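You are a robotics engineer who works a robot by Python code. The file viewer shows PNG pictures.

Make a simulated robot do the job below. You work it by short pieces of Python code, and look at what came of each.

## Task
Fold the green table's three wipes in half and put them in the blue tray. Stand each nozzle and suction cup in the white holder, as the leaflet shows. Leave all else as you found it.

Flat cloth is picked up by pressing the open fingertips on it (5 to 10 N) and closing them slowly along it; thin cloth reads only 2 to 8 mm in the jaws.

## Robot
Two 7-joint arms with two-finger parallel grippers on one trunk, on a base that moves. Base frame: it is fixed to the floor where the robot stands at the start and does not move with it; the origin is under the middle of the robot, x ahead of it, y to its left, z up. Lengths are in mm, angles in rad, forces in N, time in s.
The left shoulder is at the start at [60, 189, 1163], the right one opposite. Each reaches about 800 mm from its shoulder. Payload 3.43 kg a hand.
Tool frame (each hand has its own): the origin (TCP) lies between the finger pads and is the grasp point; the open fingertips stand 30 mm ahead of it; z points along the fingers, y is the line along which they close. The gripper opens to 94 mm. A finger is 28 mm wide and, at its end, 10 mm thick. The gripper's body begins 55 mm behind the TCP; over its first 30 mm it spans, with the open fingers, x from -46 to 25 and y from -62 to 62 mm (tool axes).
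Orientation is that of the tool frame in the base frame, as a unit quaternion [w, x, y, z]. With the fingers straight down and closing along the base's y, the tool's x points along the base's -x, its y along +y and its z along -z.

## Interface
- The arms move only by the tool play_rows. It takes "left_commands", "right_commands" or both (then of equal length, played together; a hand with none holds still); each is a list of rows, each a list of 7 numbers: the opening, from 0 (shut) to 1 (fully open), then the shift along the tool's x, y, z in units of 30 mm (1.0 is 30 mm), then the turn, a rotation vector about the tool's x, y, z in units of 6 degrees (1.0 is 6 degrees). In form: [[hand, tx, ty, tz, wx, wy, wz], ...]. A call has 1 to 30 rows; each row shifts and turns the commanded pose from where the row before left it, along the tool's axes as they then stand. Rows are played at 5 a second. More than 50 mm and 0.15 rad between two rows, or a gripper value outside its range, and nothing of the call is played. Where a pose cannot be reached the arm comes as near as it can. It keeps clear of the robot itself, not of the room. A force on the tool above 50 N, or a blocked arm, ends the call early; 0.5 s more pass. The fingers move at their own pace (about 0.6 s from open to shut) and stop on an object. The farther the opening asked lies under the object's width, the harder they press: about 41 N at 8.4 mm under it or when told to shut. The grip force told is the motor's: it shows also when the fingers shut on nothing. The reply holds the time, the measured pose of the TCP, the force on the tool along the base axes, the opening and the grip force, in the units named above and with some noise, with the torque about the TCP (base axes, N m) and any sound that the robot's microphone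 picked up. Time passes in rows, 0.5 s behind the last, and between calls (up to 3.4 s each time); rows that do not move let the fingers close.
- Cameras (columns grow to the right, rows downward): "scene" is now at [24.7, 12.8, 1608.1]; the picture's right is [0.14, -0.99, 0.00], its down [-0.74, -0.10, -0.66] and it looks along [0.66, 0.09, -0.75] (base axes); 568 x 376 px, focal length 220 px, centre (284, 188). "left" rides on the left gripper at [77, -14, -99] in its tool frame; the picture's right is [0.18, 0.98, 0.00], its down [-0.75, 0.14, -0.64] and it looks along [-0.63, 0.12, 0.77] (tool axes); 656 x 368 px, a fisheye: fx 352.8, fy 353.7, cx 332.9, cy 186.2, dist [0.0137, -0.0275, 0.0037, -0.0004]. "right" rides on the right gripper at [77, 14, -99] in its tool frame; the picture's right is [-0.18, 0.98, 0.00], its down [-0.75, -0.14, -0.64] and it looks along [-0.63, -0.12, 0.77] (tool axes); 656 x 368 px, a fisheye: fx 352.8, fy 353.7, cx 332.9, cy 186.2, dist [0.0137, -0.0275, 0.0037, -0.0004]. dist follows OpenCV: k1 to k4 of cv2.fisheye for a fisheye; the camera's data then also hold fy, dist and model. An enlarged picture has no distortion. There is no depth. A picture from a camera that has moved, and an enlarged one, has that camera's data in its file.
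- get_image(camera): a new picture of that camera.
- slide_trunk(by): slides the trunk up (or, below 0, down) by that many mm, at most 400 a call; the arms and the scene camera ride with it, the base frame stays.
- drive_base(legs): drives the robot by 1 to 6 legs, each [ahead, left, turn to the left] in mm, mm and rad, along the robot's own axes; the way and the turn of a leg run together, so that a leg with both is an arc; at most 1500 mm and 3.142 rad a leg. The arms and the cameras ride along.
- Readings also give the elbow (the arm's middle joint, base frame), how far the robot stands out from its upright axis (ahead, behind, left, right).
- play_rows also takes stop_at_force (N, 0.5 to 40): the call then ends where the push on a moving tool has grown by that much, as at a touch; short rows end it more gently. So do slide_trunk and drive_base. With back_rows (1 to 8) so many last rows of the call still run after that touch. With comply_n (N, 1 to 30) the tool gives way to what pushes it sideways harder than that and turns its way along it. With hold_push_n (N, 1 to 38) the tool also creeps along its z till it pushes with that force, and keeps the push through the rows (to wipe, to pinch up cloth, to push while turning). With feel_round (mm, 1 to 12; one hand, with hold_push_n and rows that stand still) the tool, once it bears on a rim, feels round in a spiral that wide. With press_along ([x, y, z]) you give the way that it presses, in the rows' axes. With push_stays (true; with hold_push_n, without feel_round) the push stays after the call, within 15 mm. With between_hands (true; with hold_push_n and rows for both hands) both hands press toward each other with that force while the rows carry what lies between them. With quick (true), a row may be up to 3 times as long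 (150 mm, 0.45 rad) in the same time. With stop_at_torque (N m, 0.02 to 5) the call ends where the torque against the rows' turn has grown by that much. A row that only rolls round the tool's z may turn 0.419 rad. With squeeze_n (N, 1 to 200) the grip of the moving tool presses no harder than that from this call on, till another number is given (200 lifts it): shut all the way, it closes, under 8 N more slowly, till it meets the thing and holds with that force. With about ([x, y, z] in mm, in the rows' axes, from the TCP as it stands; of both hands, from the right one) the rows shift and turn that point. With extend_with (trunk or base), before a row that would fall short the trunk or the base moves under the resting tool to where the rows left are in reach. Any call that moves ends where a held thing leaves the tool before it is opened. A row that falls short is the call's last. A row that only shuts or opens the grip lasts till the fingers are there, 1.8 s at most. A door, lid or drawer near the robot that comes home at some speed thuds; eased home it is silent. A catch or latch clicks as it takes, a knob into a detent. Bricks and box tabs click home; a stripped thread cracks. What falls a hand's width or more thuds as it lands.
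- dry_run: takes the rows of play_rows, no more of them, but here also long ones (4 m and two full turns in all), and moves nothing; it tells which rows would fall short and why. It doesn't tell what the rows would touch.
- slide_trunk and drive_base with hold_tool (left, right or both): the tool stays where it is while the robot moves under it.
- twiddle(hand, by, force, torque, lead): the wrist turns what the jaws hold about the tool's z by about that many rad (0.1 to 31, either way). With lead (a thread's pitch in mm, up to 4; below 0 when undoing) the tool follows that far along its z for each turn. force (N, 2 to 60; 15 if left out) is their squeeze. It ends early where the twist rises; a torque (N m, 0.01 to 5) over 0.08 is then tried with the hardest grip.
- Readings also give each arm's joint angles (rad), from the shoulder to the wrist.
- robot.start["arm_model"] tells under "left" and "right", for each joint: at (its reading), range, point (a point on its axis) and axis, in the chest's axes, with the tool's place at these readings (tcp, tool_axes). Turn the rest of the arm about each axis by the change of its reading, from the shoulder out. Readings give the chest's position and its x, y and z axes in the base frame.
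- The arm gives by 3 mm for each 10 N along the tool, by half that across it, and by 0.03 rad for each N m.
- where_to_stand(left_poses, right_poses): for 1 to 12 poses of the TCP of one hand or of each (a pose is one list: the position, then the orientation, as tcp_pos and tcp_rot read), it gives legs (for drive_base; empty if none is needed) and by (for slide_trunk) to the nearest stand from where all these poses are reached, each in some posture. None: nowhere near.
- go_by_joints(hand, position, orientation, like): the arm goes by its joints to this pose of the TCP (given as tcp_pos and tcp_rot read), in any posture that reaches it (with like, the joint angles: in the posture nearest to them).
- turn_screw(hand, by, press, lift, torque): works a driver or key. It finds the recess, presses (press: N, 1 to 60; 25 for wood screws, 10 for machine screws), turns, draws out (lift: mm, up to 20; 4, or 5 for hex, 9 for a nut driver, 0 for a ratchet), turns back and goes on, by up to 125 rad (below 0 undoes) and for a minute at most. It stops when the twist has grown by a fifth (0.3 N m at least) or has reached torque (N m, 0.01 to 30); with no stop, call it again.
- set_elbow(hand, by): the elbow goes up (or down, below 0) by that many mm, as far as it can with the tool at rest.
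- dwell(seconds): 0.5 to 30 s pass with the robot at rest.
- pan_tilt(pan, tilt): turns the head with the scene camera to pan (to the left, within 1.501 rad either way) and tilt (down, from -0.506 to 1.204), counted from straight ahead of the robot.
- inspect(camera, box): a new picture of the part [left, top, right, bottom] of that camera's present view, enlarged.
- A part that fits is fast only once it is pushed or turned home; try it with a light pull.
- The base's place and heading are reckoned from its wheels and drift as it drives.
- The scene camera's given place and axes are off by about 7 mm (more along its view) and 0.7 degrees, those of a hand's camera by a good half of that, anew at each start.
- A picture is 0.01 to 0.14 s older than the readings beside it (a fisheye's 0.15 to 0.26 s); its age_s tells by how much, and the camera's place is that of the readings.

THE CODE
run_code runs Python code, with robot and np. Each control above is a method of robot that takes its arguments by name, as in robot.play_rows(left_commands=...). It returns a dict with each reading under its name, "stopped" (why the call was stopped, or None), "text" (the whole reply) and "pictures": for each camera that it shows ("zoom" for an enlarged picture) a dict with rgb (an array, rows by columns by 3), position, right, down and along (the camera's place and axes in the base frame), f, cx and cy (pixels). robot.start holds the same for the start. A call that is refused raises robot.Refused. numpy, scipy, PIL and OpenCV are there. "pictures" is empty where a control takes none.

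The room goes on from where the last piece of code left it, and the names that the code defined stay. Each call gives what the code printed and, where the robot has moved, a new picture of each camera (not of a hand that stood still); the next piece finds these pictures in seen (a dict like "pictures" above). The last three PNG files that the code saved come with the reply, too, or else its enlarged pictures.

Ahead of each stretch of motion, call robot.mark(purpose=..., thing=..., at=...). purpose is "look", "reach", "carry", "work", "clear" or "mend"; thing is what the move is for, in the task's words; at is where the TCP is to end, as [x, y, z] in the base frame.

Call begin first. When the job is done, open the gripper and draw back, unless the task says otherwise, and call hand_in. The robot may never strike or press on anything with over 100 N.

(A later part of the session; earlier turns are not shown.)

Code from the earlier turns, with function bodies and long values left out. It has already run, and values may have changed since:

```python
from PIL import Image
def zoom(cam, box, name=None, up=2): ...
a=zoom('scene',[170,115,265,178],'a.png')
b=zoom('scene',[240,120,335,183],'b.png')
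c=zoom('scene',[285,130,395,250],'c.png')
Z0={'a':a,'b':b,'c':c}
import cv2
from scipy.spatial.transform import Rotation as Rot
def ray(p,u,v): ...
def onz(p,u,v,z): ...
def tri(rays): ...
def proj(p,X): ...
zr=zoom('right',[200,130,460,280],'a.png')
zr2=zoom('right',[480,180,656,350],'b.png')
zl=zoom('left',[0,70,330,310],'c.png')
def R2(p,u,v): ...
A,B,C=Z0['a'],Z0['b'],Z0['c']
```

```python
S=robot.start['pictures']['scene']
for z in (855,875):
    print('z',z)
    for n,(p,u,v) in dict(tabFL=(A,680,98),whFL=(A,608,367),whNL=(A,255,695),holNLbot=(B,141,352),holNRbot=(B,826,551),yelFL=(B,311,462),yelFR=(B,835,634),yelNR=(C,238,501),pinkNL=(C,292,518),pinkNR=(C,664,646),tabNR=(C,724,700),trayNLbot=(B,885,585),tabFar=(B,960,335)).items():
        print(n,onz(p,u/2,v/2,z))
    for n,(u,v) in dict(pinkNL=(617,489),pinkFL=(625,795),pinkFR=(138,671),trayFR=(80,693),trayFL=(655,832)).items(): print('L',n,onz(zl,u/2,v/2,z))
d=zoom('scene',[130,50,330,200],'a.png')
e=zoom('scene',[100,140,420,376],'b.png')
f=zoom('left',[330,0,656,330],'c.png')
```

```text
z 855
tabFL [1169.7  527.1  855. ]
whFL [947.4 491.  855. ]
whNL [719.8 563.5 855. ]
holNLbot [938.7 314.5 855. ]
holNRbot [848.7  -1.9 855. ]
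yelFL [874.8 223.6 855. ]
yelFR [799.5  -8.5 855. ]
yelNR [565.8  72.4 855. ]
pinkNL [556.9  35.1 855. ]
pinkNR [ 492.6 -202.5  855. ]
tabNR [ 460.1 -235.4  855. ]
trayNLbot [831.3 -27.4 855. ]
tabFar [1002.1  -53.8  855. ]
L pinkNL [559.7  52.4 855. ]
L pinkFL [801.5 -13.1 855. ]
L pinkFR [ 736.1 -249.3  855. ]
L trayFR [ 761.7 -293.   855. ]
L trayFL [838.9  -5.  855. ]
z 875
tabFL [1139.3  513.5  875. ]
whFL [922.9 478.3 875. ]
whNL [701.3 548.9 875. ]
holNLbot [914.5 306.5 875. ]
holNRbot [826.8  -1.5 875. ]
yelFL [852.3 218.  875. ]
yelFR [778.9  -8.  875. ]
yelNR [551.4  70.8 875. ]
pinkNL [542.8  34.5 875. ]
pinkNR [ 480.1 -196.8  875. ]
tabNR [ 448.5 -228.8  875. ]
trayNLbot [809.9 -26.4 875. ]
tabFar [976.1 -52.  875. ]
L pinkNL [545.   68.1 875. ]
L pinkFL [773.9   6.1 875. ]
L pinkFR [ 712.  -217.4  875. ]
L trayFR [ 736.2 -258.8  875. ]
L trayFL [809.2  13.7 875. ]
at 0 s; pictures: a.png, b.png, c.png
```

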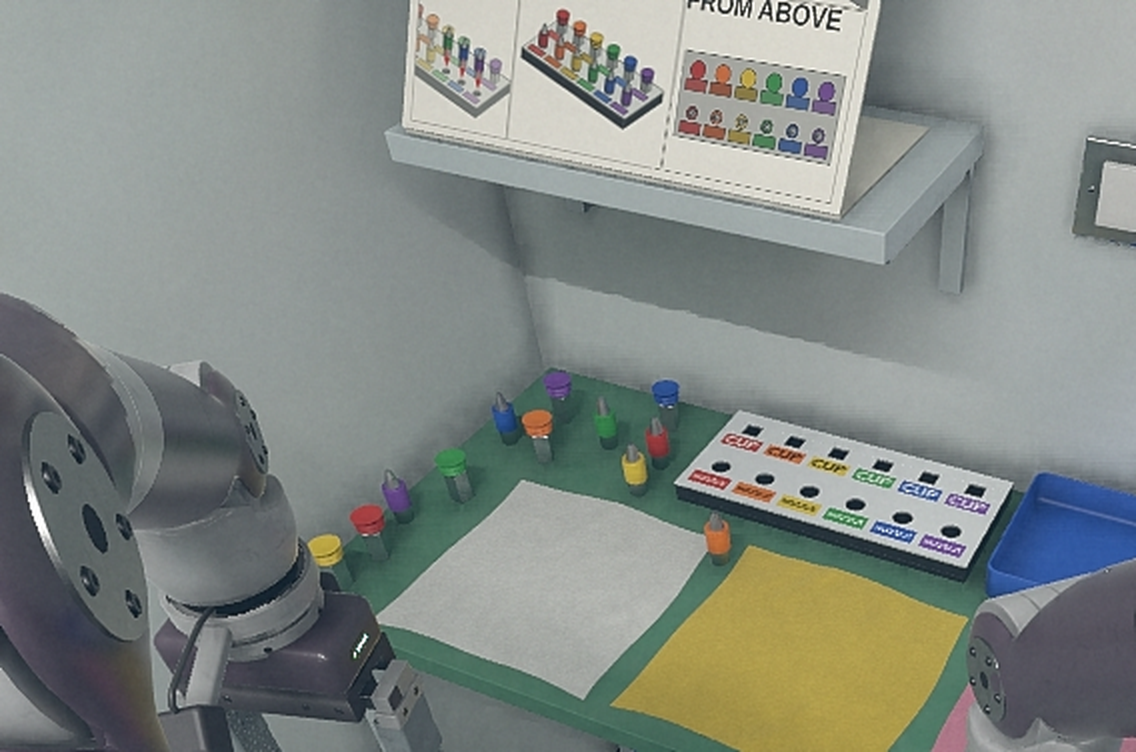

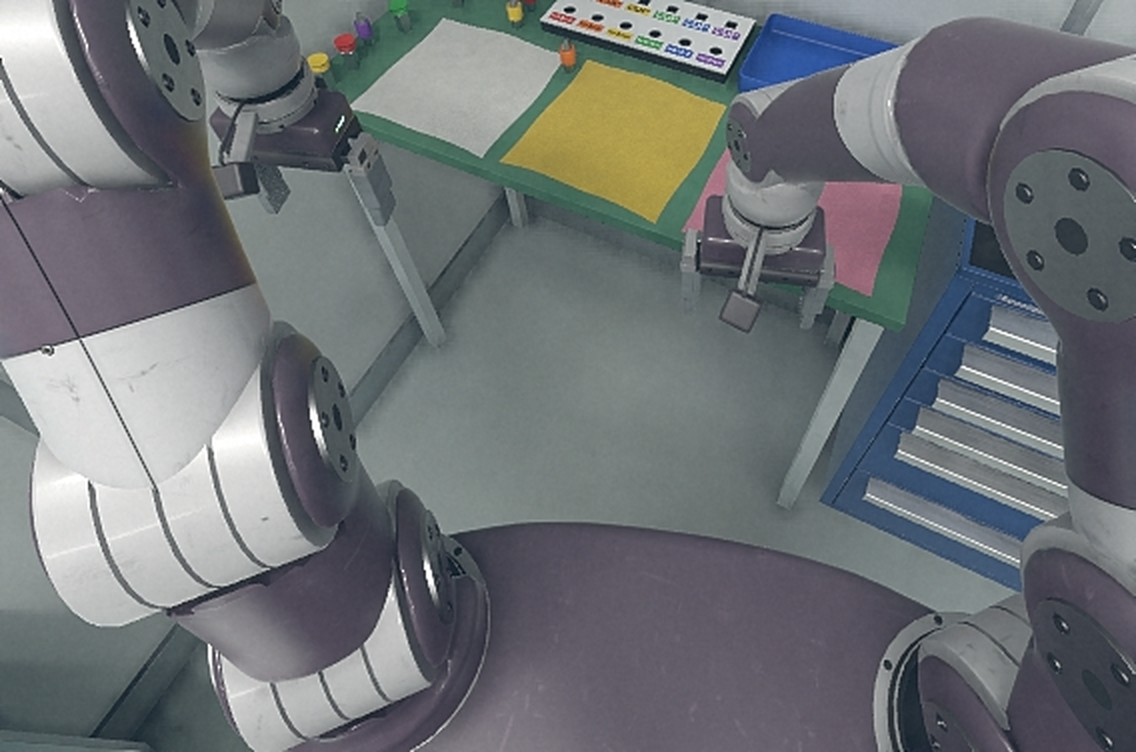

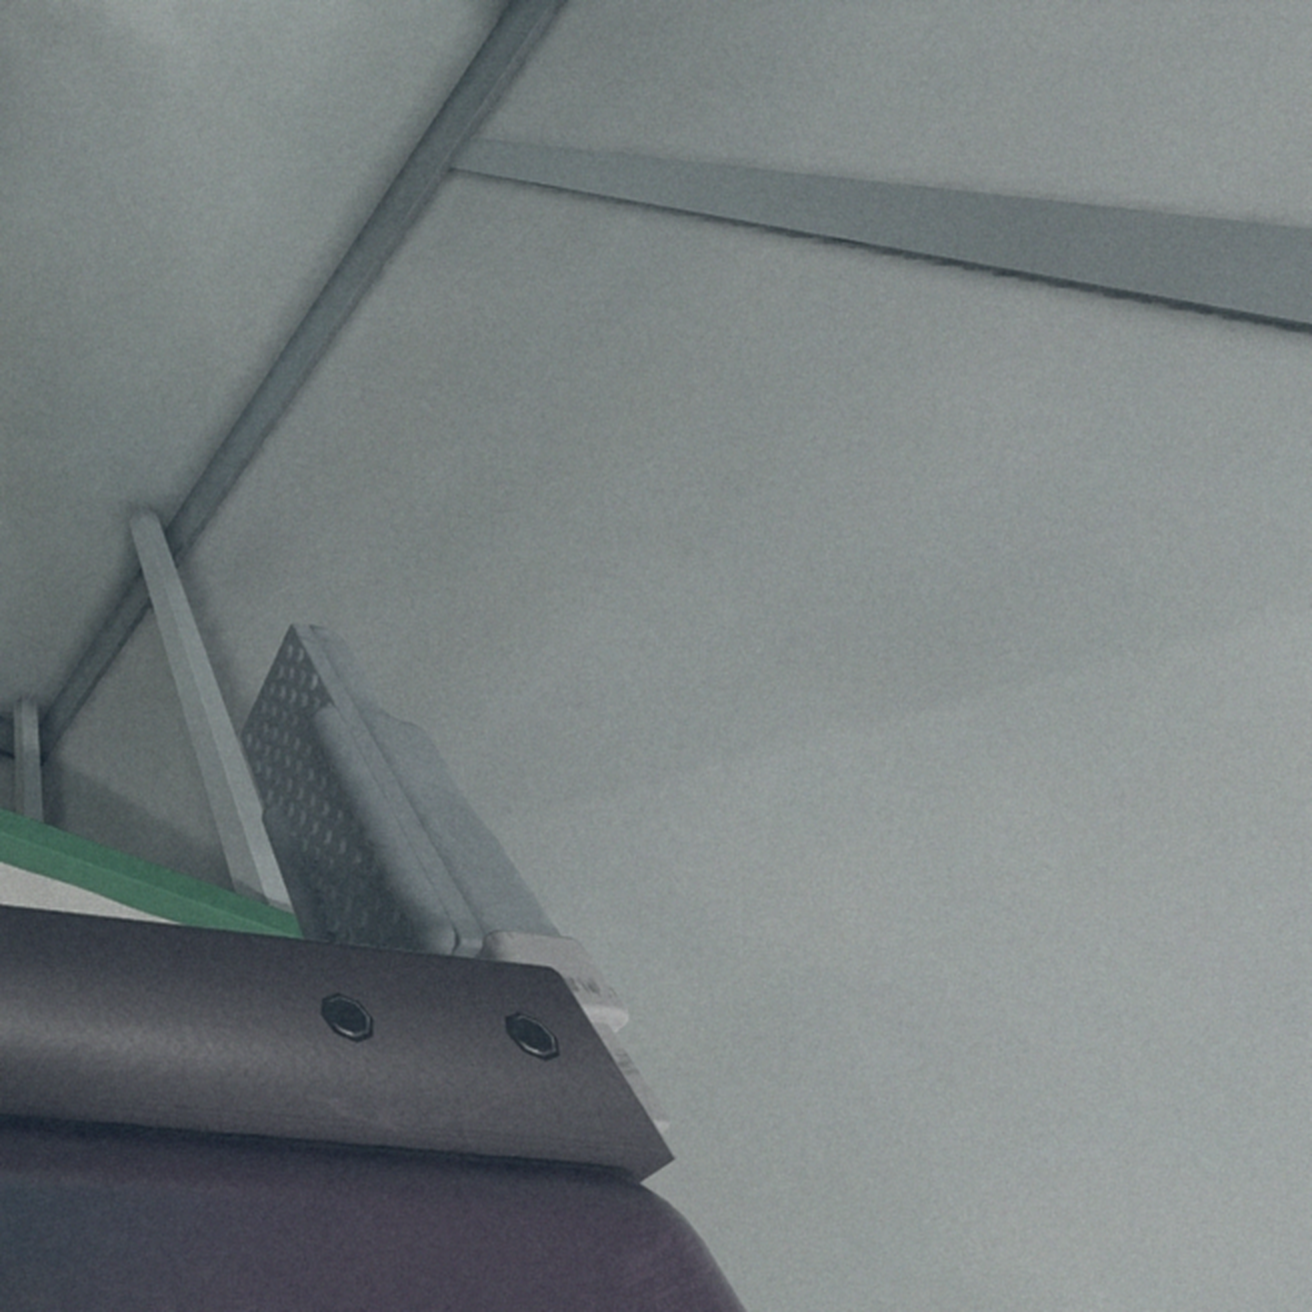

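```python
from scipy.optimize import least_squares
Z0.update(d=d,e=e,f=f,zr=zr,zr2=zr2,zl=zl)
camof=dict(a='scene',b='scene',c='scene',d='scene',e='scene',f='left',zl='left',zr='right',zr2='right')
def corr(p,e):
    # e: 3 shifts (mm) and 3 turns (rad) in the camera's own axes
    M=np.array([p['right'],p['down'],p['along']]).T
    U,_,Vt=np.linalg.svd(M);M=U@Vt
    q=dict(p);q['position']=np.array(p['position'])+M@e[:3]
    M2=M@Rot.from_rotvec(e[3:]).as_matrix()
    q['right'],q['down'],q['along']=M2.T
    return q
obs={'pinkNL':('T',[('zr',1117,573),('zl',617,489),('c',292,518)]),
'yelNR':('T',[('zl',703,516),('c',238,501)]),
'yelNL':('T',[('zr2',572,296),('zl',1168,688),('d',611,706)]),
'whNR':('T',[('zr2',649,294),('zl',1213,699),('d',585,698)]),
'whFL':('T',[('zr2',739,689),('a',608,367)]),
'pinkNR':('T',[('zr',178,516),('c',664,646)]),
'whNL':('T',[('zr2',1280,348),('d',378,624)]),
'yelFR':('T',[('b',835,634),('zl',668,801)]),
'ny':('N',[('zr2',528,835),('a',867,283)]),'ng':('N',[('zr2',588,893),('a',796,175)]),'nb':('N',[('zr2',853,873),('a',553,162)]),'np':('N',[('zr2',1238,711),('a',289,346)]),
'cg':('C',[('zr2',1014,747),('a',437,313)]),'co':('C',[('zr2',747,838),('a',643,219)]),'cp':('C',[('zr2',679,900),('a',692,128)]),
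'legNL':('F',[('f',147,518),('e',437,343)]),'legNR':('F',[('zl',815,50),('e',786,503)]),'legFL':('F',[('f',25,703),('e',519,224)])}
names=list(obs)
cams=['scene','left','right']
sig={'scene':[4,4,7,.007,.007,.007],'left':[2.5,2.5,4,.005,.005,.005],'right':[2.5,2.5,4,.005,.005,.005]}
def unpack(x):
    E={c:x[6*i:6*i+6]*np.array(sig[c]) for i,c in enumerate(cams)}
    H=dict(T=x[18],N=x[19],C=x[20],F=0.)
    P={n:np.array([x[21+2*i],x[22+2*i],H[obs[n][0]]]) for i,n in enumerate(names)}
    return E,H,P
def res(x):
    E,H,P=unpack(x);r=list(x[:18])
    for n in names:
        for (k,u,v) in obs[n][1]:
            q=corr(Z0[k],E[camof[k]])
            r+=list((proj(q,P[n])-np.array([u/2-.25,v/2-.25]))/(3 if obs[n][0]=='F' else 1.))
    return np.array(r)
x0=np.r_[np.zeros(18),860,920,910,np.concatenate([onz(Z0[obs[n][1][0][0]],obs[n][1][0][1]/2,obs[n][1][0][2]/2,0 if obs[n][0]=='F' else 870)[:2] for n in names])]
sol=least_squares(res,x0)
E0,H0,P0=unpack(sol.x)
print(sol.x[:18],H0); 
for n in names: print(n,P0[n])
print(res(sol.x)[18:])
cov=np.linalg.inv(sol.jac.T@sol.jac);print(np.sqrt(np.diag(cov))[18:21])
```

```text
[-0.1  0.4 -0.6  0.7 -1.1 -0.1 -0.5  0.  -0.2  0.3 -0.5  0.3  0.5  0.2
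  0.3 -0.2 -3.8 -3.3] {'T': np.float64(843.7773586868096), 'N': np.float64(906.7438106680621), 'C': np.float64(896.1185391252023), 'F': 0.0}
pinkNL [565.8  39.9 843.8]
yelNR [575.3  79.5 843.8]
yelNL [652.4 321.  843.8]
whNR [656.4 348.2 843.8]
whFL [969.  513.3 843.8]
pinkNR [ 506.  -195.4  843.8]
whNL [723.9 588.  843.8]
yelFR [816.1  -0.2 843.8]
ny [967.8 376.9 906.7]
ng [1046.7  432.7  906.7]
nb [1040.4  551.1  906.7]
np [885.  617.7 906.7]
cg [931.2 570.4 896.1]
co [1016.4  500.5  896.1]
cp [1094.7  501.6  896.1]
legNL [749.6 655.7   0. ]
legNR [ 507.  -210.9    0. ]
legFL [1130.   541.7    0. ]
[ 1.7  1.  -1.  -0.6  2.4  1.4  1.   0.2  1.3  1.  -0.2 -0.  -0.1  0.4
 -0.6  0.5 -0.1  0.5 -0.4  0.2 -1.2  1.4  0.7  0.4  0.7  0.2 -1.7 -0.7
 -3.3 -3.1 -1.4 -0.3 -4.7  0.6  0.4  0.1  0.6 -0.1  0.6 -1.2  0.8 -0.8
  1.1 -0.9  1.2 -0.7  0.4  0.3  0.5  0.1 -0.8  1.  -1.2  1.  -0.6  0.5
 -0.9  0.5  0.7 -0.3  0.8 -0.3  0.8 -0.8  0.9 -0.6 -0.3 -0.  -0.5 -0.1
 -0.2 -0.3 -0.4 -0.8 -0.1  0.1 -0.1  0.1]
[4.6 4.5 4.7]
at 0 s; pictures: none, as the robot has not moved
```

```python
for z in (845,860):
    print(z)
    for n in names:
        t=obs[n][0]
        zz={'T':z,'N':z+62,'C':z+52,'F':0}[t]
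        print(' ',n,[(k,onz(Z0[k],u/2,v/2,zz)[:2].round().tolist()) for k,u,v in obs[n][1]])
Rr=robot.start['pictures']['right']
for (u,v) in [(739,689),(1280,348),(649,294)]:
    o,d_=R2(zr2,u,v); print(proj(Rr,o+d_*500))
im=Image.fromarray(Rr['rgb'].astype(np.uint8)).crop((456,168,656,368)).resize((1000,1000),Image.LANCZOS);im.save('a.png')
```

```text
845
  pinkNL [('zr', [567.0, 47.0]), ('zl', [567.0, 45.0]), ('c', [564.0, 35.0])]
  yelNR [('zl', [576.0, 82.0]), ('c', [573.0, 73.0])]
  yelNL [('zr2', [664.0, 338.0]), ('zl', [652.0, 324.0]), ('d', [649.0, 309.0])]
  whNR [('zr2', [668.0, 367.0]), ('zl', [656.0, 352.0]), ('d', [655.0, 335.0])]
  whFL [('zr2', [1003.0, 546.0]), ('a', [960.0, 497.0])]
  pinkNR [('zr', [504.0, -185.0]), ('c', [499.0, -205.0])]
  whNL [('zr2', [748.0, 628.0]), ('d', [721.0, 563.0])]
  yelFR [('b', [810.0, -9.0]), ('zl', [817.0, 4.0])]
  ny [('zr2', [1006.0, 403.0]), ('a', [958.0, 363.0])]
  ng [('zr2', [1094.0, 464.0]), ('a', [1035.0, 418.0])]
  nb [('zr2', [1094.0, 596.0]), ('a', [1030.0, 534.0])]
  np [('zr2', [929.0, 671.0]), ('a', [879.0, 600.0])]
  cg [('zr2', [973.0, 615.0]), ('a', [923.0, 553.0])]
  co [('zr2', [1062.0, 537.0]), ('a', [1005.0, 484.0])]
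  cp [('zr2', [1147.0, 539.0]), ('a', [1081.0, 485.0])]
  legNL [('f', [751.0, 664.0]), ('e', [745.0, 629.0])]
  legNR [('zl', [513.0, -206.0]), ('e', [493.0, -228.0])]
  legFL [('f', [1132.0, 549.0]), ('e', [1124.0, 519.0])]
860
  pinkNL [('zr', [553.0, 44.0]), ('zl', [556.0, 56.0]), ('c', [553.0, 35.0])]
  yelNR [('zl', [564.0, 93.0]), ('c', [562.0, 72.0])]
  yelNL [('zr2', [646.0, 322.0]), ('zl', [637.0, 325.0]), ('d', [637.0, 303.0])]
  whNR [('zr2', [650.0, 349.0]), ('zl', [641.0, 351.0]), ('d', [643.0, 329.0])]
  whFL [('zr2', [969.0, 520.0]), ('a', [941.0, 488.0])]
  pinkNR [('zr', [493.0, -178.0]), ('c', [489.0, -201.0])]
  whNL [('zr2', [726.0, 599.0]), ('d', [708.0, 552.0])]
  yelFR [('b', [794.0, -8.0]), ('zl', [796.0, 17.0])]
  ny [('zr2', [965.0, 379.0]), ('a', [938.0, 356.0])]
  ng [('zr2', [1048.0, 437.0]), ('a', [1014.0, 409.0])]
  nb [('zr2', [1047.0, 561.0]), ('a', [1008.0, 523.0])]
  np [('zr2', [892.0, 632.0]), ('a', [861.0, 587.0])]
  cg [('zr2', [935.0, 580.0]), ('a', [904.0, 541.0])]
  co [('zr2', [1018.0, 507.0]), ('a', [984.0, 474.0])]
  cp [('zr2', [1099.0, 509.0]), ('a', [1059.0, 475.0])]
  legNL [('f', [751.0, 664.0]), ('e', [745.0, 629.0])]
  legNR [('zl', [513.0, -206.0]), ('e', [493.0, -228.0])]
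  legFL [('f', [1132.0, 549.0]), ('e', [1124.0, 519.0])]
[610.1 291.9]
[675.1 213.5]
[605.1 207.1]
at 0 s; pictures: a.png
```

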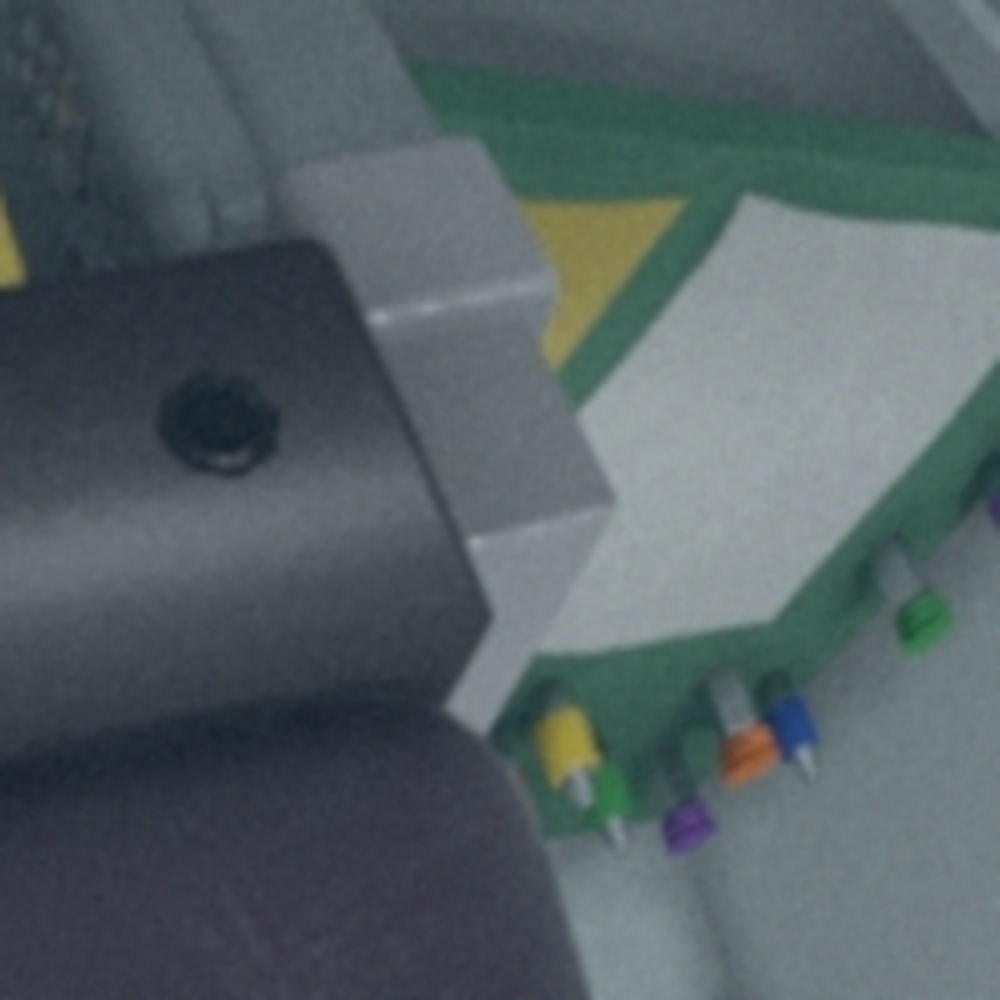

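```python
sig={'scene':[5,5,8,.012,.012,.012],'left':[4,4,5,.01,.01,.01],'right':[4,4,5,.01,.01,.01]}
sol=least_squares(res,x0);E0,H0,P0=unpack(sol.x);print(sol.x[:18],H0)
dv=P0['whNL']-P0['pinkNR'];print(np.degrees(np.arctan2(dv[0],dv[1])))
dv=P0['legNL']-P0['legNR'];print(np.degrees(np.arctan2(dv[0],dv[1])))
TH=np.radians(-15.5)
def tuv(X): 
    return np.array([X[0]*np.cos(TH)+X[1]*np.sin(TH),-X[0]*np.sin(TH)+X[1]*np.cos(TH),X[2]])
def fuv(X):
    return np.array([X[0]*np.cos(TH)-X[1]*np.sin(TH),X[0]*np.sin(TH)+X[1]*np.cos(TH),X[2]])
for n in names: print(n,tuv(P0[n]))
def sc(k,u,v,z): return tuv(onz(corr(Z0[k],E0[camof[k]]),u/2,v/2,z))
h=H0['T']
print('tabFL',sc('a',680,98,h),'tabfar',sc('b',960,335,h),'tabNR',sc('c',724,700,h), 'tabL',sc('a',400,342,h))
print('wall L base',sc('e',400,378,0),sc('e',480,255,0),sc('f',470,100,0))
print('cab',sc('e',822,498,0),sc('e',1015,590,0))
print('hol',sc('b',141,352,h),sc('b',826,551,h))
for zz in (20,25): print('holtop',[sc('b',u,v,h+zz) for u,v in [(137,316),(830,515),(941,313),(291,142)]])
print('tray bottoms',sc('zl',80,693,h),sc('zl',655,832,h),sc('b',885,585,h))
for zz in (35,45,55): print('tray rim',zz,[sc('zl',u,v,h+zz) for u,v in [(3,740),(630,877),(630,995),(110,895)]],[sc('b',u,v,h+zz) for u,v in [(880,510),(1003,290)]])
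for zz in (1200,1250,1300,1350): print('shelf',zz,[sc('d',u,v,zz) for u,v in [(981,127),(886,232),(386,131)]], sc('d',886,262,zz-25))
```

```text
[-0.4  0.4 -0.4  0.5 -0.3 -0.6 -0.6 -0.   0.3  0.4 -0.7 -0.2  0.3  0.3
 -0.3 -0.3 -2.5 -2.2] {'T': np.float64(844.2221408284017), 'N': np.float64(906.0128225284064), 'C': np.float64(895.3253198330477), 'F': 0.0}
15.124122892431135
15.488778981452526
pinkNL [535.8 187.6 844.2]
yelNR [534.2 228.  844.2]
yelNL [542.1 480.3 844.2]
whNR [538.5 507.2 844.2]
whFL [793.1 747.5 844.2]
pinkNR [542.9 -56.5 844.2]
whNL [537.6 751.7 844.2]
yelFR [787.8 215.7 844.2]
ny [830.7 619.3 906. ]
ng [891.1 693.7 906. ]
nb [852.  804.1 906. ]
np [684.4 825.3 906. ]
cg [741.9 793.1 895.3]
co [843.1 749.9 895.3]
cp [918.1 772.  895.3]
legNL [548.2 822.3   0. ]
legNR [548.4 -76.3   0. ]
legFL [944.2 814.7   0. ]
tabFL [1002.7  847.4  844.2] tabfar [1001.3  228.6  844.2] tabNR [ 517.1 -102.2  844.2] tabL [768.7 849.9 844.2]
wall L base [438.8 839.1   0. ] [814.1 855.2   0. ] [-46.8 891.1   0. ]
cab [ 584.  -152.1   -0. ] [ 571.5 -544.5    0. ]
hol [834.2 572.5 844.2] [834.6 236.3 844.2]
holtop [array([835.1, 572.7, 864.2]), array([835.3, 236.6, 864.2]), array([987.6, 236.1, 864.2]), array([987.8, 571.9, 864.2])]
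holtop [array([829.6, 569. , 869.2]), array([829.8, 235.1, 869.2]), array([981. , 234.6, 869.2]), array([981.3, 568.1, 869.2])]
tray bottoms [ 834.4 -101.9  844.2] [828.5 207.8 844.2] [824.7 206.3 844.2]
tray rim 35 [array([ 841.9, -108.1,  879.2]), array([829.8, 211.4, 879.2]), array([1001.6,  210.2,  879.2]), array([1009.3, -106. ,  879.2])] [array([830.2, 214.2, 879.2]), array([995.8, 211.1, 879.2])]
tray rim 45 [array([823. , -93.3, 889.2]), array([811.2, 217. , 889.2]), array([978.1, 215.8, 889.2]), array([985.6, -91.3, 889.2])] [array([819. , 211.5, 889.2]), array([982.3, 208.5, 889.2])]
tray rim 55 [array([804.1, -78.4, 899.2]), array([792.7, 222.6, 899.2]), array([954.5, 221.5, 899.2]), array([961.9, -76.5, 899.2])] [array([807.9, 208.8, 899.2]), array([968.9, 205.8, 899.2])]
shelf 1200 [array([1047.1,  328.5, 1200. ]), array([ 818.1,  330.1, 1200. ]), array([ 814.5,  822.3, 1200. ])] [ 818.5  329.3 1175. ]
shelf 1250 [array([ 921.1,  290.7, 1250. ]), array([ 720.1,  292.2, 1250. ]), array([ 717. ,  724.2, 1250. ])] [ 726.1  293.7 1225. ]
shelf 1300 [array([ 795.1,  253. , 1300. ]), array([ 622.1,  254.2, 1300. ]), array([ 619.4,  626.1, 1300. ])] [ 633.7  258.  1275. ]
shelf 1350 [array([ 669.1,  215.2, 1350. ]), array([ 524.1,  216.2, 1350. ]), array([ 521.8,  528. , 1350. ])] [ 541.3  222.3 1325. ]
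at 0 s; pictures: none, as the robot has not moved
```

```python
AM=robot.start['arm_model']
def fk(hand,q):
    m=AM[hand];R=np.eye(3);t=np.zeros(3);pts=[]
    for i in range(7):
        a=np.array(m['axis'][i]);a=a/np.linalg.norm(a);p=np.array(m['point'][i])
        pts.append(R@p+t)
        Ri=Rot.from_rotvec(a*(q[i]-m['at'][i])).as_matrix()
        t=R@(p-Ri@p)+t;R=R@Ri
    return R@np.array(m['tcp'])+t,R@np.array(m['tool_axes']).T,np.array(pts)
for hd in ('left','right'):
    p,R,pts=fk(hd,np.zeros(7));print(hd,p,R,pts)
r=robot.dry_run(left_commands=[[1,-1,0,1,0,0,0]]*5)
print(r)
r=robot.dry_run(left_commands=[[1,-10,0,1,0,0,0]]*2)
print(r['text'])
```

```text
left [ 57.9 187.3 793.6] [[ 1. -0. -0.]
 [ 0.  1. -0.]
 [ 0.  0.  1.]] [[ 58.9 188.  -99.4]
 [ 58.8 187.9   0.6]
 [ 58.7 187.7 159.4]
 [ 93.1 187.6 318.1]
 [ 58.4 187.5 404.7]
 [ 58.1 187.5 588.6]
 [ 58.1 187.3 658.6]]
right [  58.1 -190.3  793.3] [[ 1.  0. -0.]
 [-0.  1. -0.]
 [ 0.  0.  1.]] [[  58.9 -189.7  -99.7]
 [  58.8 -189.8    0.3]
 [  58.7 -189.9  159. ]
 [  93.2 -190.   317.9]
 [  58.5 -190.1  404.4]
 [  58.3 -190.2  588.3]
 [  58.2 -190.2  658.3]]
{'stopped': None, 'text': 'every row is in reach', 'every row is in reach': '', 'pictures': {}}
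left hand would fall short: row 1, 2 (row 1: joint 6 at its end (1 is at the shoulder); short by 270.0 mm and 0.0 rad; no clear posture reaches the last pose from here; it does with the base 450.0 mm ahead and 0.0 to the left and the trunk moved by 150.0; with extend_with the robot looks for a place from which the rows are in reach)
at 0 s; pictures: scene
```

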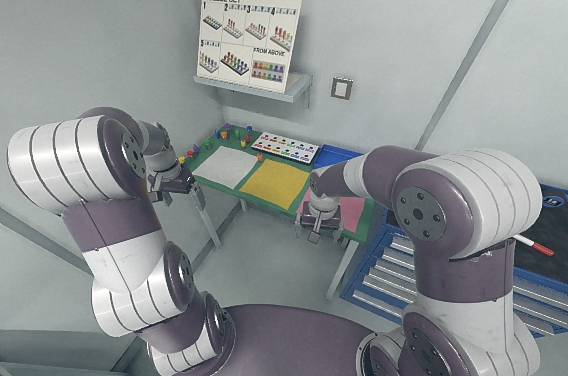

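```python
def Rz(a): return Rot.from_euler('z',a).as_matrix()
def Ry(a): return Rot.from_euler('y',a).as_matrix()
def Rx(a): return Rot.from_euler('x',a).as_matrix()
DOWN=np.diag([-1.,1,-1])
def Rwipe(hand,tilt=0,yaw=0):
    # table axes; fingers close along u, camera outward; tilt>0: fingers point away from robot
    return Rz(yaw)@Ry(-tilt)@Rz(-np.pi/2 if hand=='left' else np.pi/2)@DOWN
def ik(hand,p,R,q0,w=1e-2,margin=0.02):
    rg=np.array(AM[hand]['range']);lo=rg[:,0]+margin;hi=rg[:,1]-margin
    q0=np.clip(q0,lo+1e-6,hi-1e-6)
    def f(q):
        pp,RR,_=fk(hand,q)
        return np.r_[(pp-p),200*Rot.from_matrix(RR@R.T).as_rotvec(),w*100*(q-q0)*0.3]
    s=least_squares(f,q0,bounds=(lo,hi),max_nfev=60)
    e=f(s.x)
    return s.x,np.linalg.norm(e[:3]),np.linalg.norm(e[3:6])/200
def ik_at(hand,stand,p,R,q0):
    ub,vb,hd,zc=stand
    Rb=Rz(hd)
    return ik(hand,Rb.T@(np.array(p)-[ub,vb,zc]),Rb.T@R,q0)
np.set_printoptions(precision=2,suppress=True)
def test(stand,vc,poses):
    out=[]
    for hand,s in (('left',1),('right',-1)):
        q=np.array(AM[hand]['at']);q[6]=s*1.0
        for (u,z,t) in poses:
            R=Rwipe(hand,np.radians(t));p=np.array([u,vc+s*100,z])-30*R[:,2]
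            q,ep,er=ik_at(hand,stand,p,R,q);out.append(round(ep+er*200))
    return out
pick=[(665,845,0),(665,1030,0)]
for zc in (1163,1250):
  for stand in [(290,240,0,zc),(290,170,0,zc),(320,240,0,zc),(290,240,-.15,zc)]:
    print(stand,'pink',test(stand,65,pick),'yel',test(stand,354,pick),'tray',test(stand,60,[(965,1010,25),(965,950,25),(860,860,10)]),test(stand,60,[(965,1010,40),(965,950,40),(860,860,20)]))
  for stand in [(290,400,0,zc),(290,480,0,zc)]: print(stand,'white',test(stand,630,pick))
```

```text
(290, 240, 0, 1163) pink [0, 0, 0, 0] yel [0, 0, 0, 0] tray [3, 0, 0, 0, 0, 0] [0, 0, 0, 0, 0, 0]
(290, 170, 0, 1163) pink [0, 0, 0, 0] yel [0, 0, 0, 0] tray [0, 0, 0, 0, 0, 0] [0, 0, 0, 0, 0, 0]
(320, 240, 0, 1163) pink [0, 0, 0, 0] yel [0, 38, 0, 0] tray [0, 0, 0, 0, 0, 0] [0, 0, 0, 0, 0, 0]
(290, 240, -0.15, 1163) pink [0, 0, 0, 0] yel [0, 0, 0, 0] tray [0, 0, 0, 0, 0, 0] [0, 0, 0, 0, 0, 0]
(290, 400, 0, 1163) white [0, 0, 0, 0]
(290, 480, 0, 1163) white [0, 0, 0, 0]
(290, 240, 0, 1250) pink [0, 0, 0, 0] yel [0, 22, 0, 0] tray [0, 0, 0, 0, 0, 0] [0, 0, 0, 0, 0, 0]
(290, 170, 0, 1250) pink [0, 0, 0, 0] yel [0, 24, 0, 0] tray [0, 0, 0, 0, 0, 0] [0, 0, 0, 0, 0, 0]
(320, 240, 0, 1250) pink [0, 0, 0, 0] yel [0, 17, 0, 0] tray [0, 0, 0, 0, 0, 0] [0, 0, 0, 0, 0, 0]
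(290, 240, -0.15, 1250) pink [0, 0, 0, 0] yel [0, 18, 0, 0] tray [0, 0, 0, 0, 0, 0] [0, 0, 0, 0, 0, 0]
(290, 400, 0, 1250) white [0, 0, 0, 0]
(290, 480, 0, 1250) white [0, 23, 0, 0]
at 0 s; pictures: none, as the robot has not moved
```

```python
from scipy.spatial.transform import Slerp
ST={}
def upd(r):
    for k,v in r.items():
        if k not in ('pictures','text'): ST[k]=v
    return r
upd(robot.start)
GR={'left':1.0,'right':1.0}
RT=Rz(TH)   # table axes -> base frame
def q2R(q): return Rot.from_quat([q[1],q[2],q[3],q[0]]).as_matrix()
def R2q(R):
    q=Rot.from_matrix(R).as_quat();return [q[3],q[0],q[1],q[2]]
def pose(hand):
    "measured pose in table axes"
    return RT.T@np.array(ST[hand+'_tcp_pos'],float),RT.T@q2R(ST[hand+'_tcp_rot'])
def plan(way,win=0.4):
    """way: {hand:[(p,R,grip or None,v mm/s),...]} in table axes -> rows per hand, and sampled poses"""
    hands=list(way);n=len(way[hands[0]])
    P={};Q={};G={}
    for h in hands:
        p0,R0=pose(h);P[h]=[p0];Q[h]=[R0];G[h]=[GR[h]]
        for w in way[h]:
            P[h].append(np.array(w[0],float) if w[0] is not None else P[h][-1]);Q[h].append(w[1] if w[1] is not None else Q[h][-1]);G[h].append(w[2] if w[2] is not None else G[h][-1])
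    T=[0]
    for i in range(n):
        d=0.05
        for h in hands:
            v=way[h][i][3]
            d=max(d,np.linalg.norm(P[h][i+1]-P[h][i])/v,Rot.from_matrix(Q[h][i].T@Q[h][i+1]).magnitude()/min(0.68,max(0.3,v/200)))
        T.append(T[-1]+d)
    T=np.array(T);N=int(np.ceil((T[-1]+win)/0.2-1e-6));T=T*(N*0.2-win)/T[-1]
    out={};poses={}
    for h in hands:
        sl=Slerp(T,Rot.from_matrix(np.array(Q[h])));rows=[];pp,RR=P[h][0],Q[h][0];ps=[]
        for k in range(1,N+1):
            ts=np.clip(k*0.2-np.linspace(0,win,11),0,T[-1])
            p=np.array([np.interp(ts,T,np.array(P[h])[:,j]).mean() for j in range(3)])
            R=sl(ts).mean().as_matrix();g=float(np.clip(np.interp(ts,T,G[h]).mean(),0,1))
            rows.append([g]+list(RR.T@(p-pp)/30)+list(Rot.from_matrix(RR.T@R).as_rotvec()/np.radians(6)))
            pp,RR=p,R;ps.append((p,R))
        out[h]=[[float(x) for x in r] for r in rows];poses[h]=ps
    return out,poses
def show(hands=('left','right')):
    for h in hands:
        p,R=pose(h)
        print(h,'uvz',p.round(1),'z-axis',R[:,2].round(3).tolist(),'F',(RT.T@np.array(ST[h+'_contact_force'])).round(1),'w',ST[h+'_grip_width'],'gf',ST[h+'_grip_force'],'elbow',(RT.T@np.array(ST[h+'_elbow'])).round(),'q',np.array(ST[h+'_joint angles']).round(2))
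    b=ST['robot x, y, heading'];print('base uv',tuv([b[0],b[1],0])[:2].round(1),'hd',round(b[2]-TH,3),'chest z',ST['chest position'][2],'out',ST['stands out'],'t',ST['clock'])
def play(rows,**kw):
    hands=list(rows);N=len(rows[hands[0]]);r=None
    for s in range(0,N,30):
        r=upd(robot.play_rows(**{h+'_commands':rows[h][s:s+30] for h in hands},**kw))
        for h in hands: GR[h]=rows[h][min(N,s+30)-1][0]
        if r['stopped']: print('STOPPED:',r['stopped']);break
    extra=[l for l in r['text'].split('\n') if not any(l.startswith(k) for k in ('clock','left_','right_','trunk travel','robot x','stands out','chest','head pan'))]
    if extra: print(' | '.join(extra))
    return r
def dry(rows):
    hands=list(rows);N=len(rows[hands[0]])
    if N>30:
        k=int(np.ceil(N/30));r2={}
        for h in hands:
            r2[h]=[]
            for s in range(0,N,k):
                p=np.zeros(3);R=np.eye(3)
                for row in rows[h][s:s+k]:
                    p=p+R@np.array(row[1:4])*30;R=R@Rot.from_rotvec(np.array(row[4:])*np.radians(6)).as_matrix()
                r2[h].append([row[0]]+list(map(float,p/30))+list(map(float,Rot.from_matrix(R).as_rotvec()/np.radians(6))))
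        rows=r2
    return robot.dry_run(**{h+'_commands':rows[h] for h in hands})['text']
def go(way,check=True,win=0.4,**kw):
    rows,ps=plan(way,win)
    if check:
        t=dry(rows)
        if 'every row is in reach' not in t: raise RuntimeError(t)
    return play(rows,**kw)
def mark(purpose,thing,at): robot.mark(purpose=purpose,thing=thing,at=[float(x) for x in RT@np.array(at,float)])
# hands to the carrying pose, relative to the robot (heading is now -TH in table axes)
Rb=Rz(-TH)
OP=55/94
mark('reach','white wipe',[665,722,875])
r=go({'left':[(Rb@[375,240,1050],Rb@Rwipe('left'),OP,150)],'right':[(Rb@[375,45,1050],Rb@Rwipe('right'),OP,150)]})
show()
```

```text
left joints allow a turn about the tool's z of: [1.222, -4.712] | right joints allow a turn about the tool's z of: [3.84, -2.094]
left uvz [ 296.5  330.  1051.2] z-axis [-0.002, -0.003, -1.0] F [0.4 0.2 0.2] w 55.0 gf 0.0 elbow [ 120.  249. 1449.] q [ 0.16  0.15  0.29  2.04  0.    0.66 -1.73]
right uvz [ 347.9  142.5 1050.7] z-axis [0.001, -0.003, -1.0] F [ 0.4 -0.3  0.2] w 55.0 gf 0.1 elbow [ 215.  -29. 1422.] q [-0.64  0.34  0.28  1.73 -0.    0.79 -0.92]
base uv [2.1 1.8] hd 0.273 chest z 1163.1 out [430.0, 230.0, 340.0, 280.0] t 4.0
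at 4 s; pictures: scene, right, left
```

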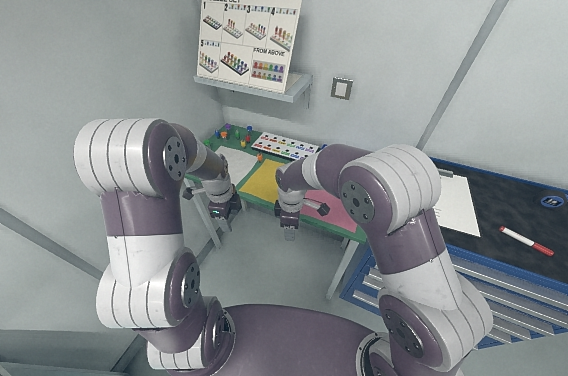

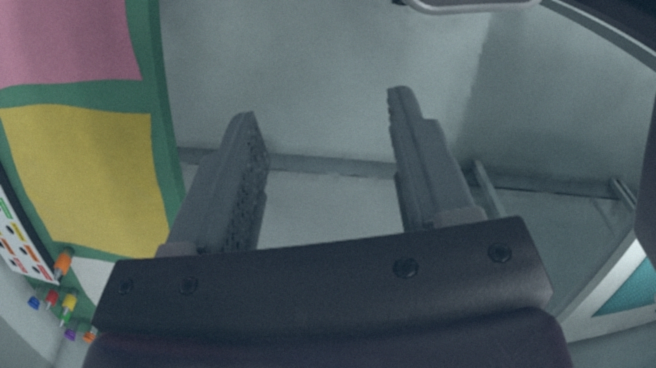

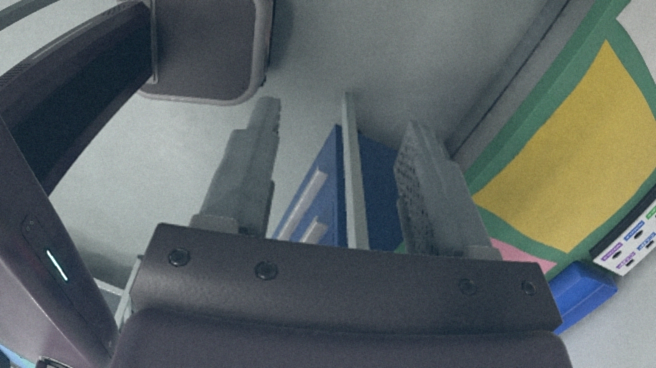

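```python
L=seen['left'];Rr=seen['right'];S1=seen['scene']
for z in (150,200,250,300):
    print(z,[onz(L,u,v,z)[:2].round() for u,v in [(265,5),(263,70),(250,98),(230,104),(150,97)]],[onz(Rr,u,v,z)[:2].round() for u,v in [(410,5),(440,13),(520,10),(538,0)]])
for z in (700,800,900,1000):
    print('chest',z,[onz(L,u,v,z)[:2].round() for u,v in [(0,115),(48,198),(115,310)]])
print('floor legs', tuv(onz(Rr,476,162,0)),tuv(onz(Rr,614,180,0)))
print('wall base', [tuv(onz(Rr,u,v,0)).round() for u,v in [(200,149),(330,155),(540,178)]])
for z in (750,850): print('other table',[tuv(onz(Rr,u,v,z)).round() for u,v in [(560,322),(635,232),(585,340)]])
a=zoom('left',[0,0,300,300],'a.png',1)
b=zoom('right',[400,100,656,368],'b.png',1)
c=zoom('right',[0,40,260,368],'c.png',2)
Z1={'r':c}
```

```text
150 [array([203., 100.]), array([ 219., -101.]), array([ 185., -203.]), array([ 120., -234.]), array([-168., -241.])] [array([180., 183.]), array([ 94., 216.]), array([-165.,  220.]), array([-231.,  187.])]
200 [array([211., 111.]), array([226., -80.]), array([ 194., -177.]), array([ 132., -206.]), array([-142., -213.])] [array([189., 172.]), array([108., 203.]), array([-139.,  207.]), array([-202.,  176.])]
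250 [array([219., 122.]), array([233., -60.]), array([ 203., -151.]), array([ 144., -179.]), array([-116., -185.])] [array([198., 161.]), array([121., 191.]), array([-113.,  194.]), array([-172.,  165.])]
300 [array([227., 133.]), array([240., -39.]), array([ 211., -125.]), array([ 156., -151.]), array([ -89., -158.])] [array([206., 151.]), array([134., 179.]), array([-87., 182.]), array([-143.,  154.])]
chest 700 [array([-272.,    3.]), array([-199., -211.]), array([-154., -685.])]
chest 800 [array([-132.,   72.]), array([-75., -94.]), array([ -40., -462.])]
chest 900 [array([  8., 142.]), array([49., 23.]), array([  74., -240.])]
chest 1000 [array([148., 212.]), array([173., 140.]), array([188., -18.])]
floor legs [-318.35  838.86    0.  ] [-1225.6    856.65     0.  ]
wall base [array([833., 866.,   0.]), array([300., 861.,   0.]), array([-691.,  892.,    0.])]
other table [array([-407.,  879.,  750.]), array([-400.,  481.,  750.]), array([-690., 1078.,  750.])]
other table [array([-218.,  676.,  850.]), array([-212.,  378.,  850.]), array([-430.,  826.,  850.])]
at 4 s; pictures: a.png, b.png, c.png
```

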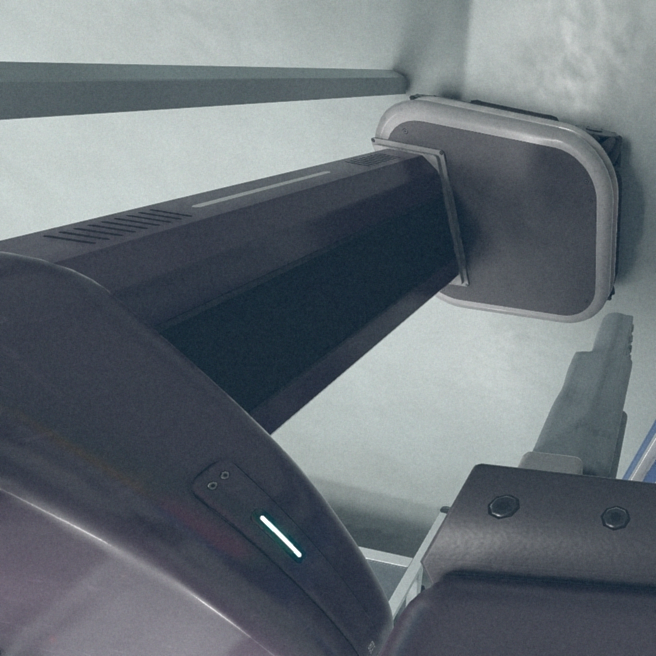

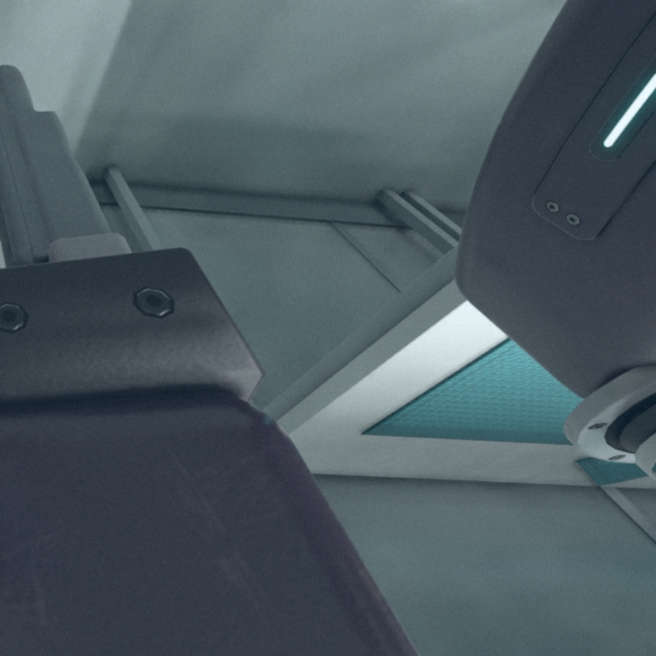

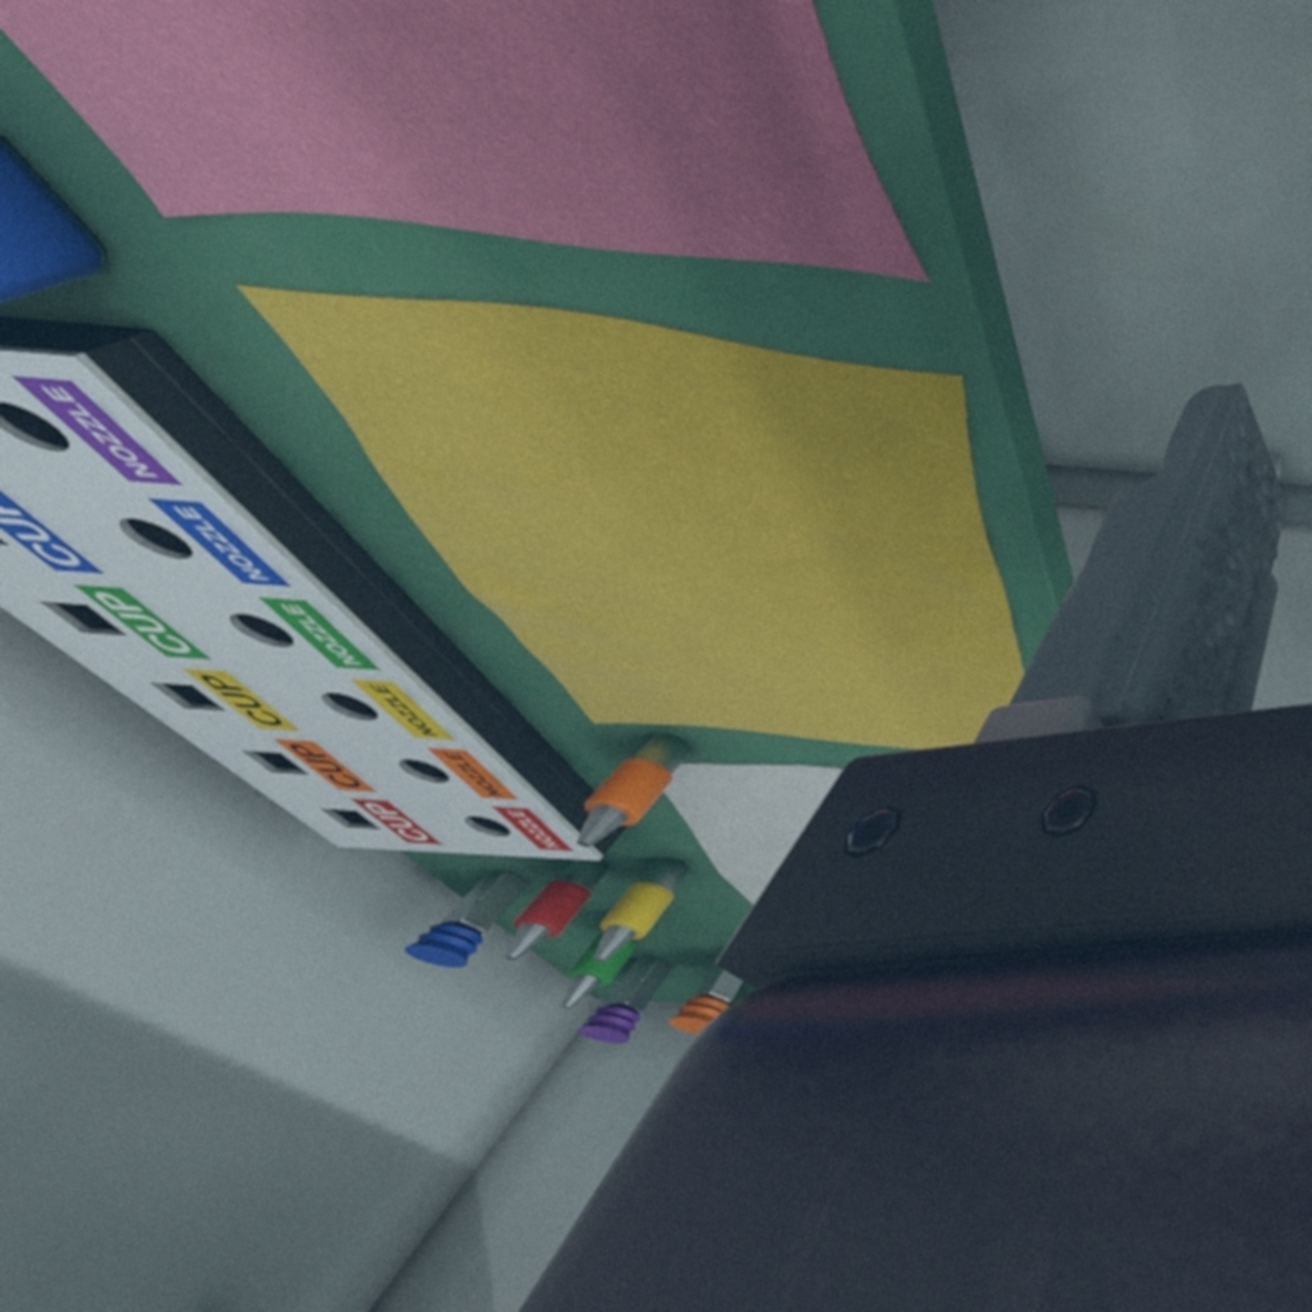

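```python
print('leg foot',onz(a,403,82,0),tuv(onz(a,403,82,0)))
for z in (200,250): print(z,[onz(a,u,v,z)[:2].round() for u,v in [(412,96),(480,104),(590,130),(617,190),(610,290),(570,322),(445,302)]])
print('chest tri',tri([ray(a,280,536),ray(b,632,110)]), tri([ray(a,213,484),ray(b,552,207)]), tri([ray(a,213,484),ray(b,573,219)]))
```

```text
leg foot [-271.16  191.9     0.  ] [-312.58  112.46    0.  ]
200 [array([-151.,  195.]), array([-29., 206.]), array([173., 204.]), array([231., 111.]), array([ 228., -109.]), array([ 131., -213.]), array([-173., -216.])]
250 [array([-124.,  202.]), array([ -9., 212.]), array([183., 210.]), array([238., 122.]), array([235., -86.]), array([ 143., -185.]), array([-145., -188.])]
chest tri (array([ 161.65,   76.56, 1021.59]), [3.9, 3.9]) (array([ 151.51,  120.37, 1019.55]), [1.1, 1.1]) (array([ 151.24,  121.47, 1022.84]), [4.0, 4.0])
at 4 s; pictures: none, as the robot has not moved
```

```python
def drive_to(u,v,hd=0.,**kw):
    b=ST['robot x, y, heading'];tgt=RT@np.array([u,v,0.]);th=(hd+TH)-b[2]
    d=Rz(-b[2])@(tgt-np.array([b[0],b[1],0.]))
    if abs(th)>1e-4: d=Rz(-th/2)@d*(th/2)/np.sin(th/2)
    r=upd(robot.drive_base(legs=[[float(d[0]),float(d[1]),float(th)]],**kw))
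    if r['stopped']: print('STOPPED',r['stopped'])
    return r
mark('reach','white wipe',[665,722,875])
r=drive_to(290,430)
print(r['text']);show()
```

```text
clock: 6.9
left_tcp_pos: [814.3, 472.1, 1051.1]
left_tcp_rot: [0.0, 0.799, 0.602, -0.001]
left_contact_force: [0.6, 0.5, -0.1]
left_wrist_torque: [0.01, 0.12, 0.09]
left_grip_width: 55.0
left_grip_force: 0.1
left_joint angles: [0.154, 0.145, 0.29, 2.044, 0.0, 0.663, -1.723]
left_elbow: [618.1, 493.8, 1450.1]
right_tcp_pos: [760.4, 284.7, 1051.0]
right_tcp_rot: [-0.001, -0.604, 0.797, 0.0]
right_contact_force: [0.8, -0.2, 0.3]
right_wrist_torque: [0.04, 0.1, -0.01]
right_grip_width: 55.0
right_grip_force: 0.0
right_joint angles: [-0.639, 0.328, 0.284, 1.742, -0.002, 0.785, -0.935]
right_elbow: [553.8, 207.0, 1424.0]
trunk travel left (down, up): [-735.0, 255.0]
robot x, y, heading: [387.0, 344.9, -0.278]
stands out: [430.0, 260.0, 340.0, 280.0]
chest position: [392.1, 346.8, 1163.1]
chest axes: [[0.9614, -0.275, -0.0028], [0.275, 0.9614, -0.0029], [0.0035, 0.002, 1.0]]
head pan, tilt: [0.136, 0.845]
left uvz [ 658.5  672.5 1051.1] z-axis [-0.001, -0.002, -1.0] F [ 0.4  0.6 -0.1] w 55.0 gf 0.1 elbow [ 464.  641. 1450.] q [ 0.15  0.14  0.29  2.04  0.    0.66 -1.72]
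right uvz [ 656.7  477.6 1051. ] z-axis [-0.001, -0.002, -1.0] F [0.8 0.  0.3] w 55.0 gf 0.0 elbow [ 478.  347. 1424.] q [-0.64  0.33  0.28  1.74 -0.    0.78 -0.94]
base uv [280.8 435.8] hd -0.007 chest z 1163.1 out [430.0, 260.0, 340.0, 280.0] t 6.9
at 7 s; pictures: scene, right, left
```

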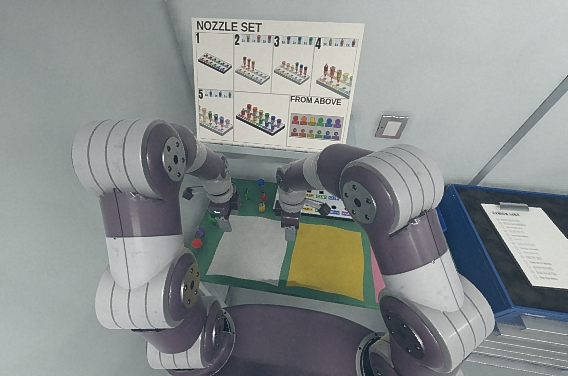

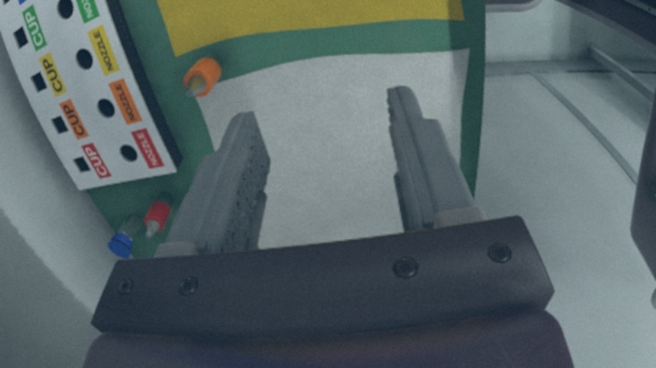

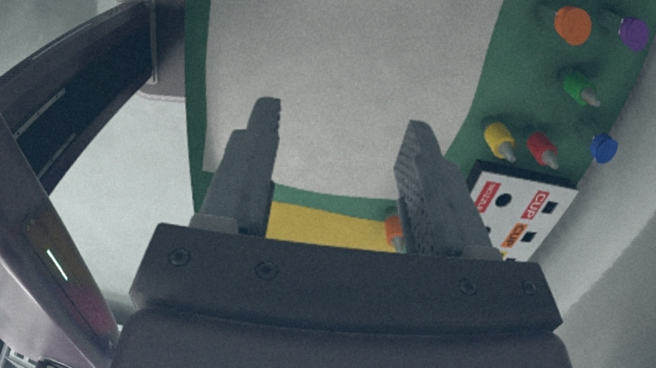

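```python
V={}
V['s1']=zoom('scene',[185,170,385,310],'a.png')
V['l1']=zoom('left',[420,0,656,270],'b.png')
V['r1']=zoom('right',[0,0,260,270],'c.png')
V['L1']=seen['left'];V['R1']=seen['right']
```

```text
at 7 s; pictures: a.png, b.png, c.png
```

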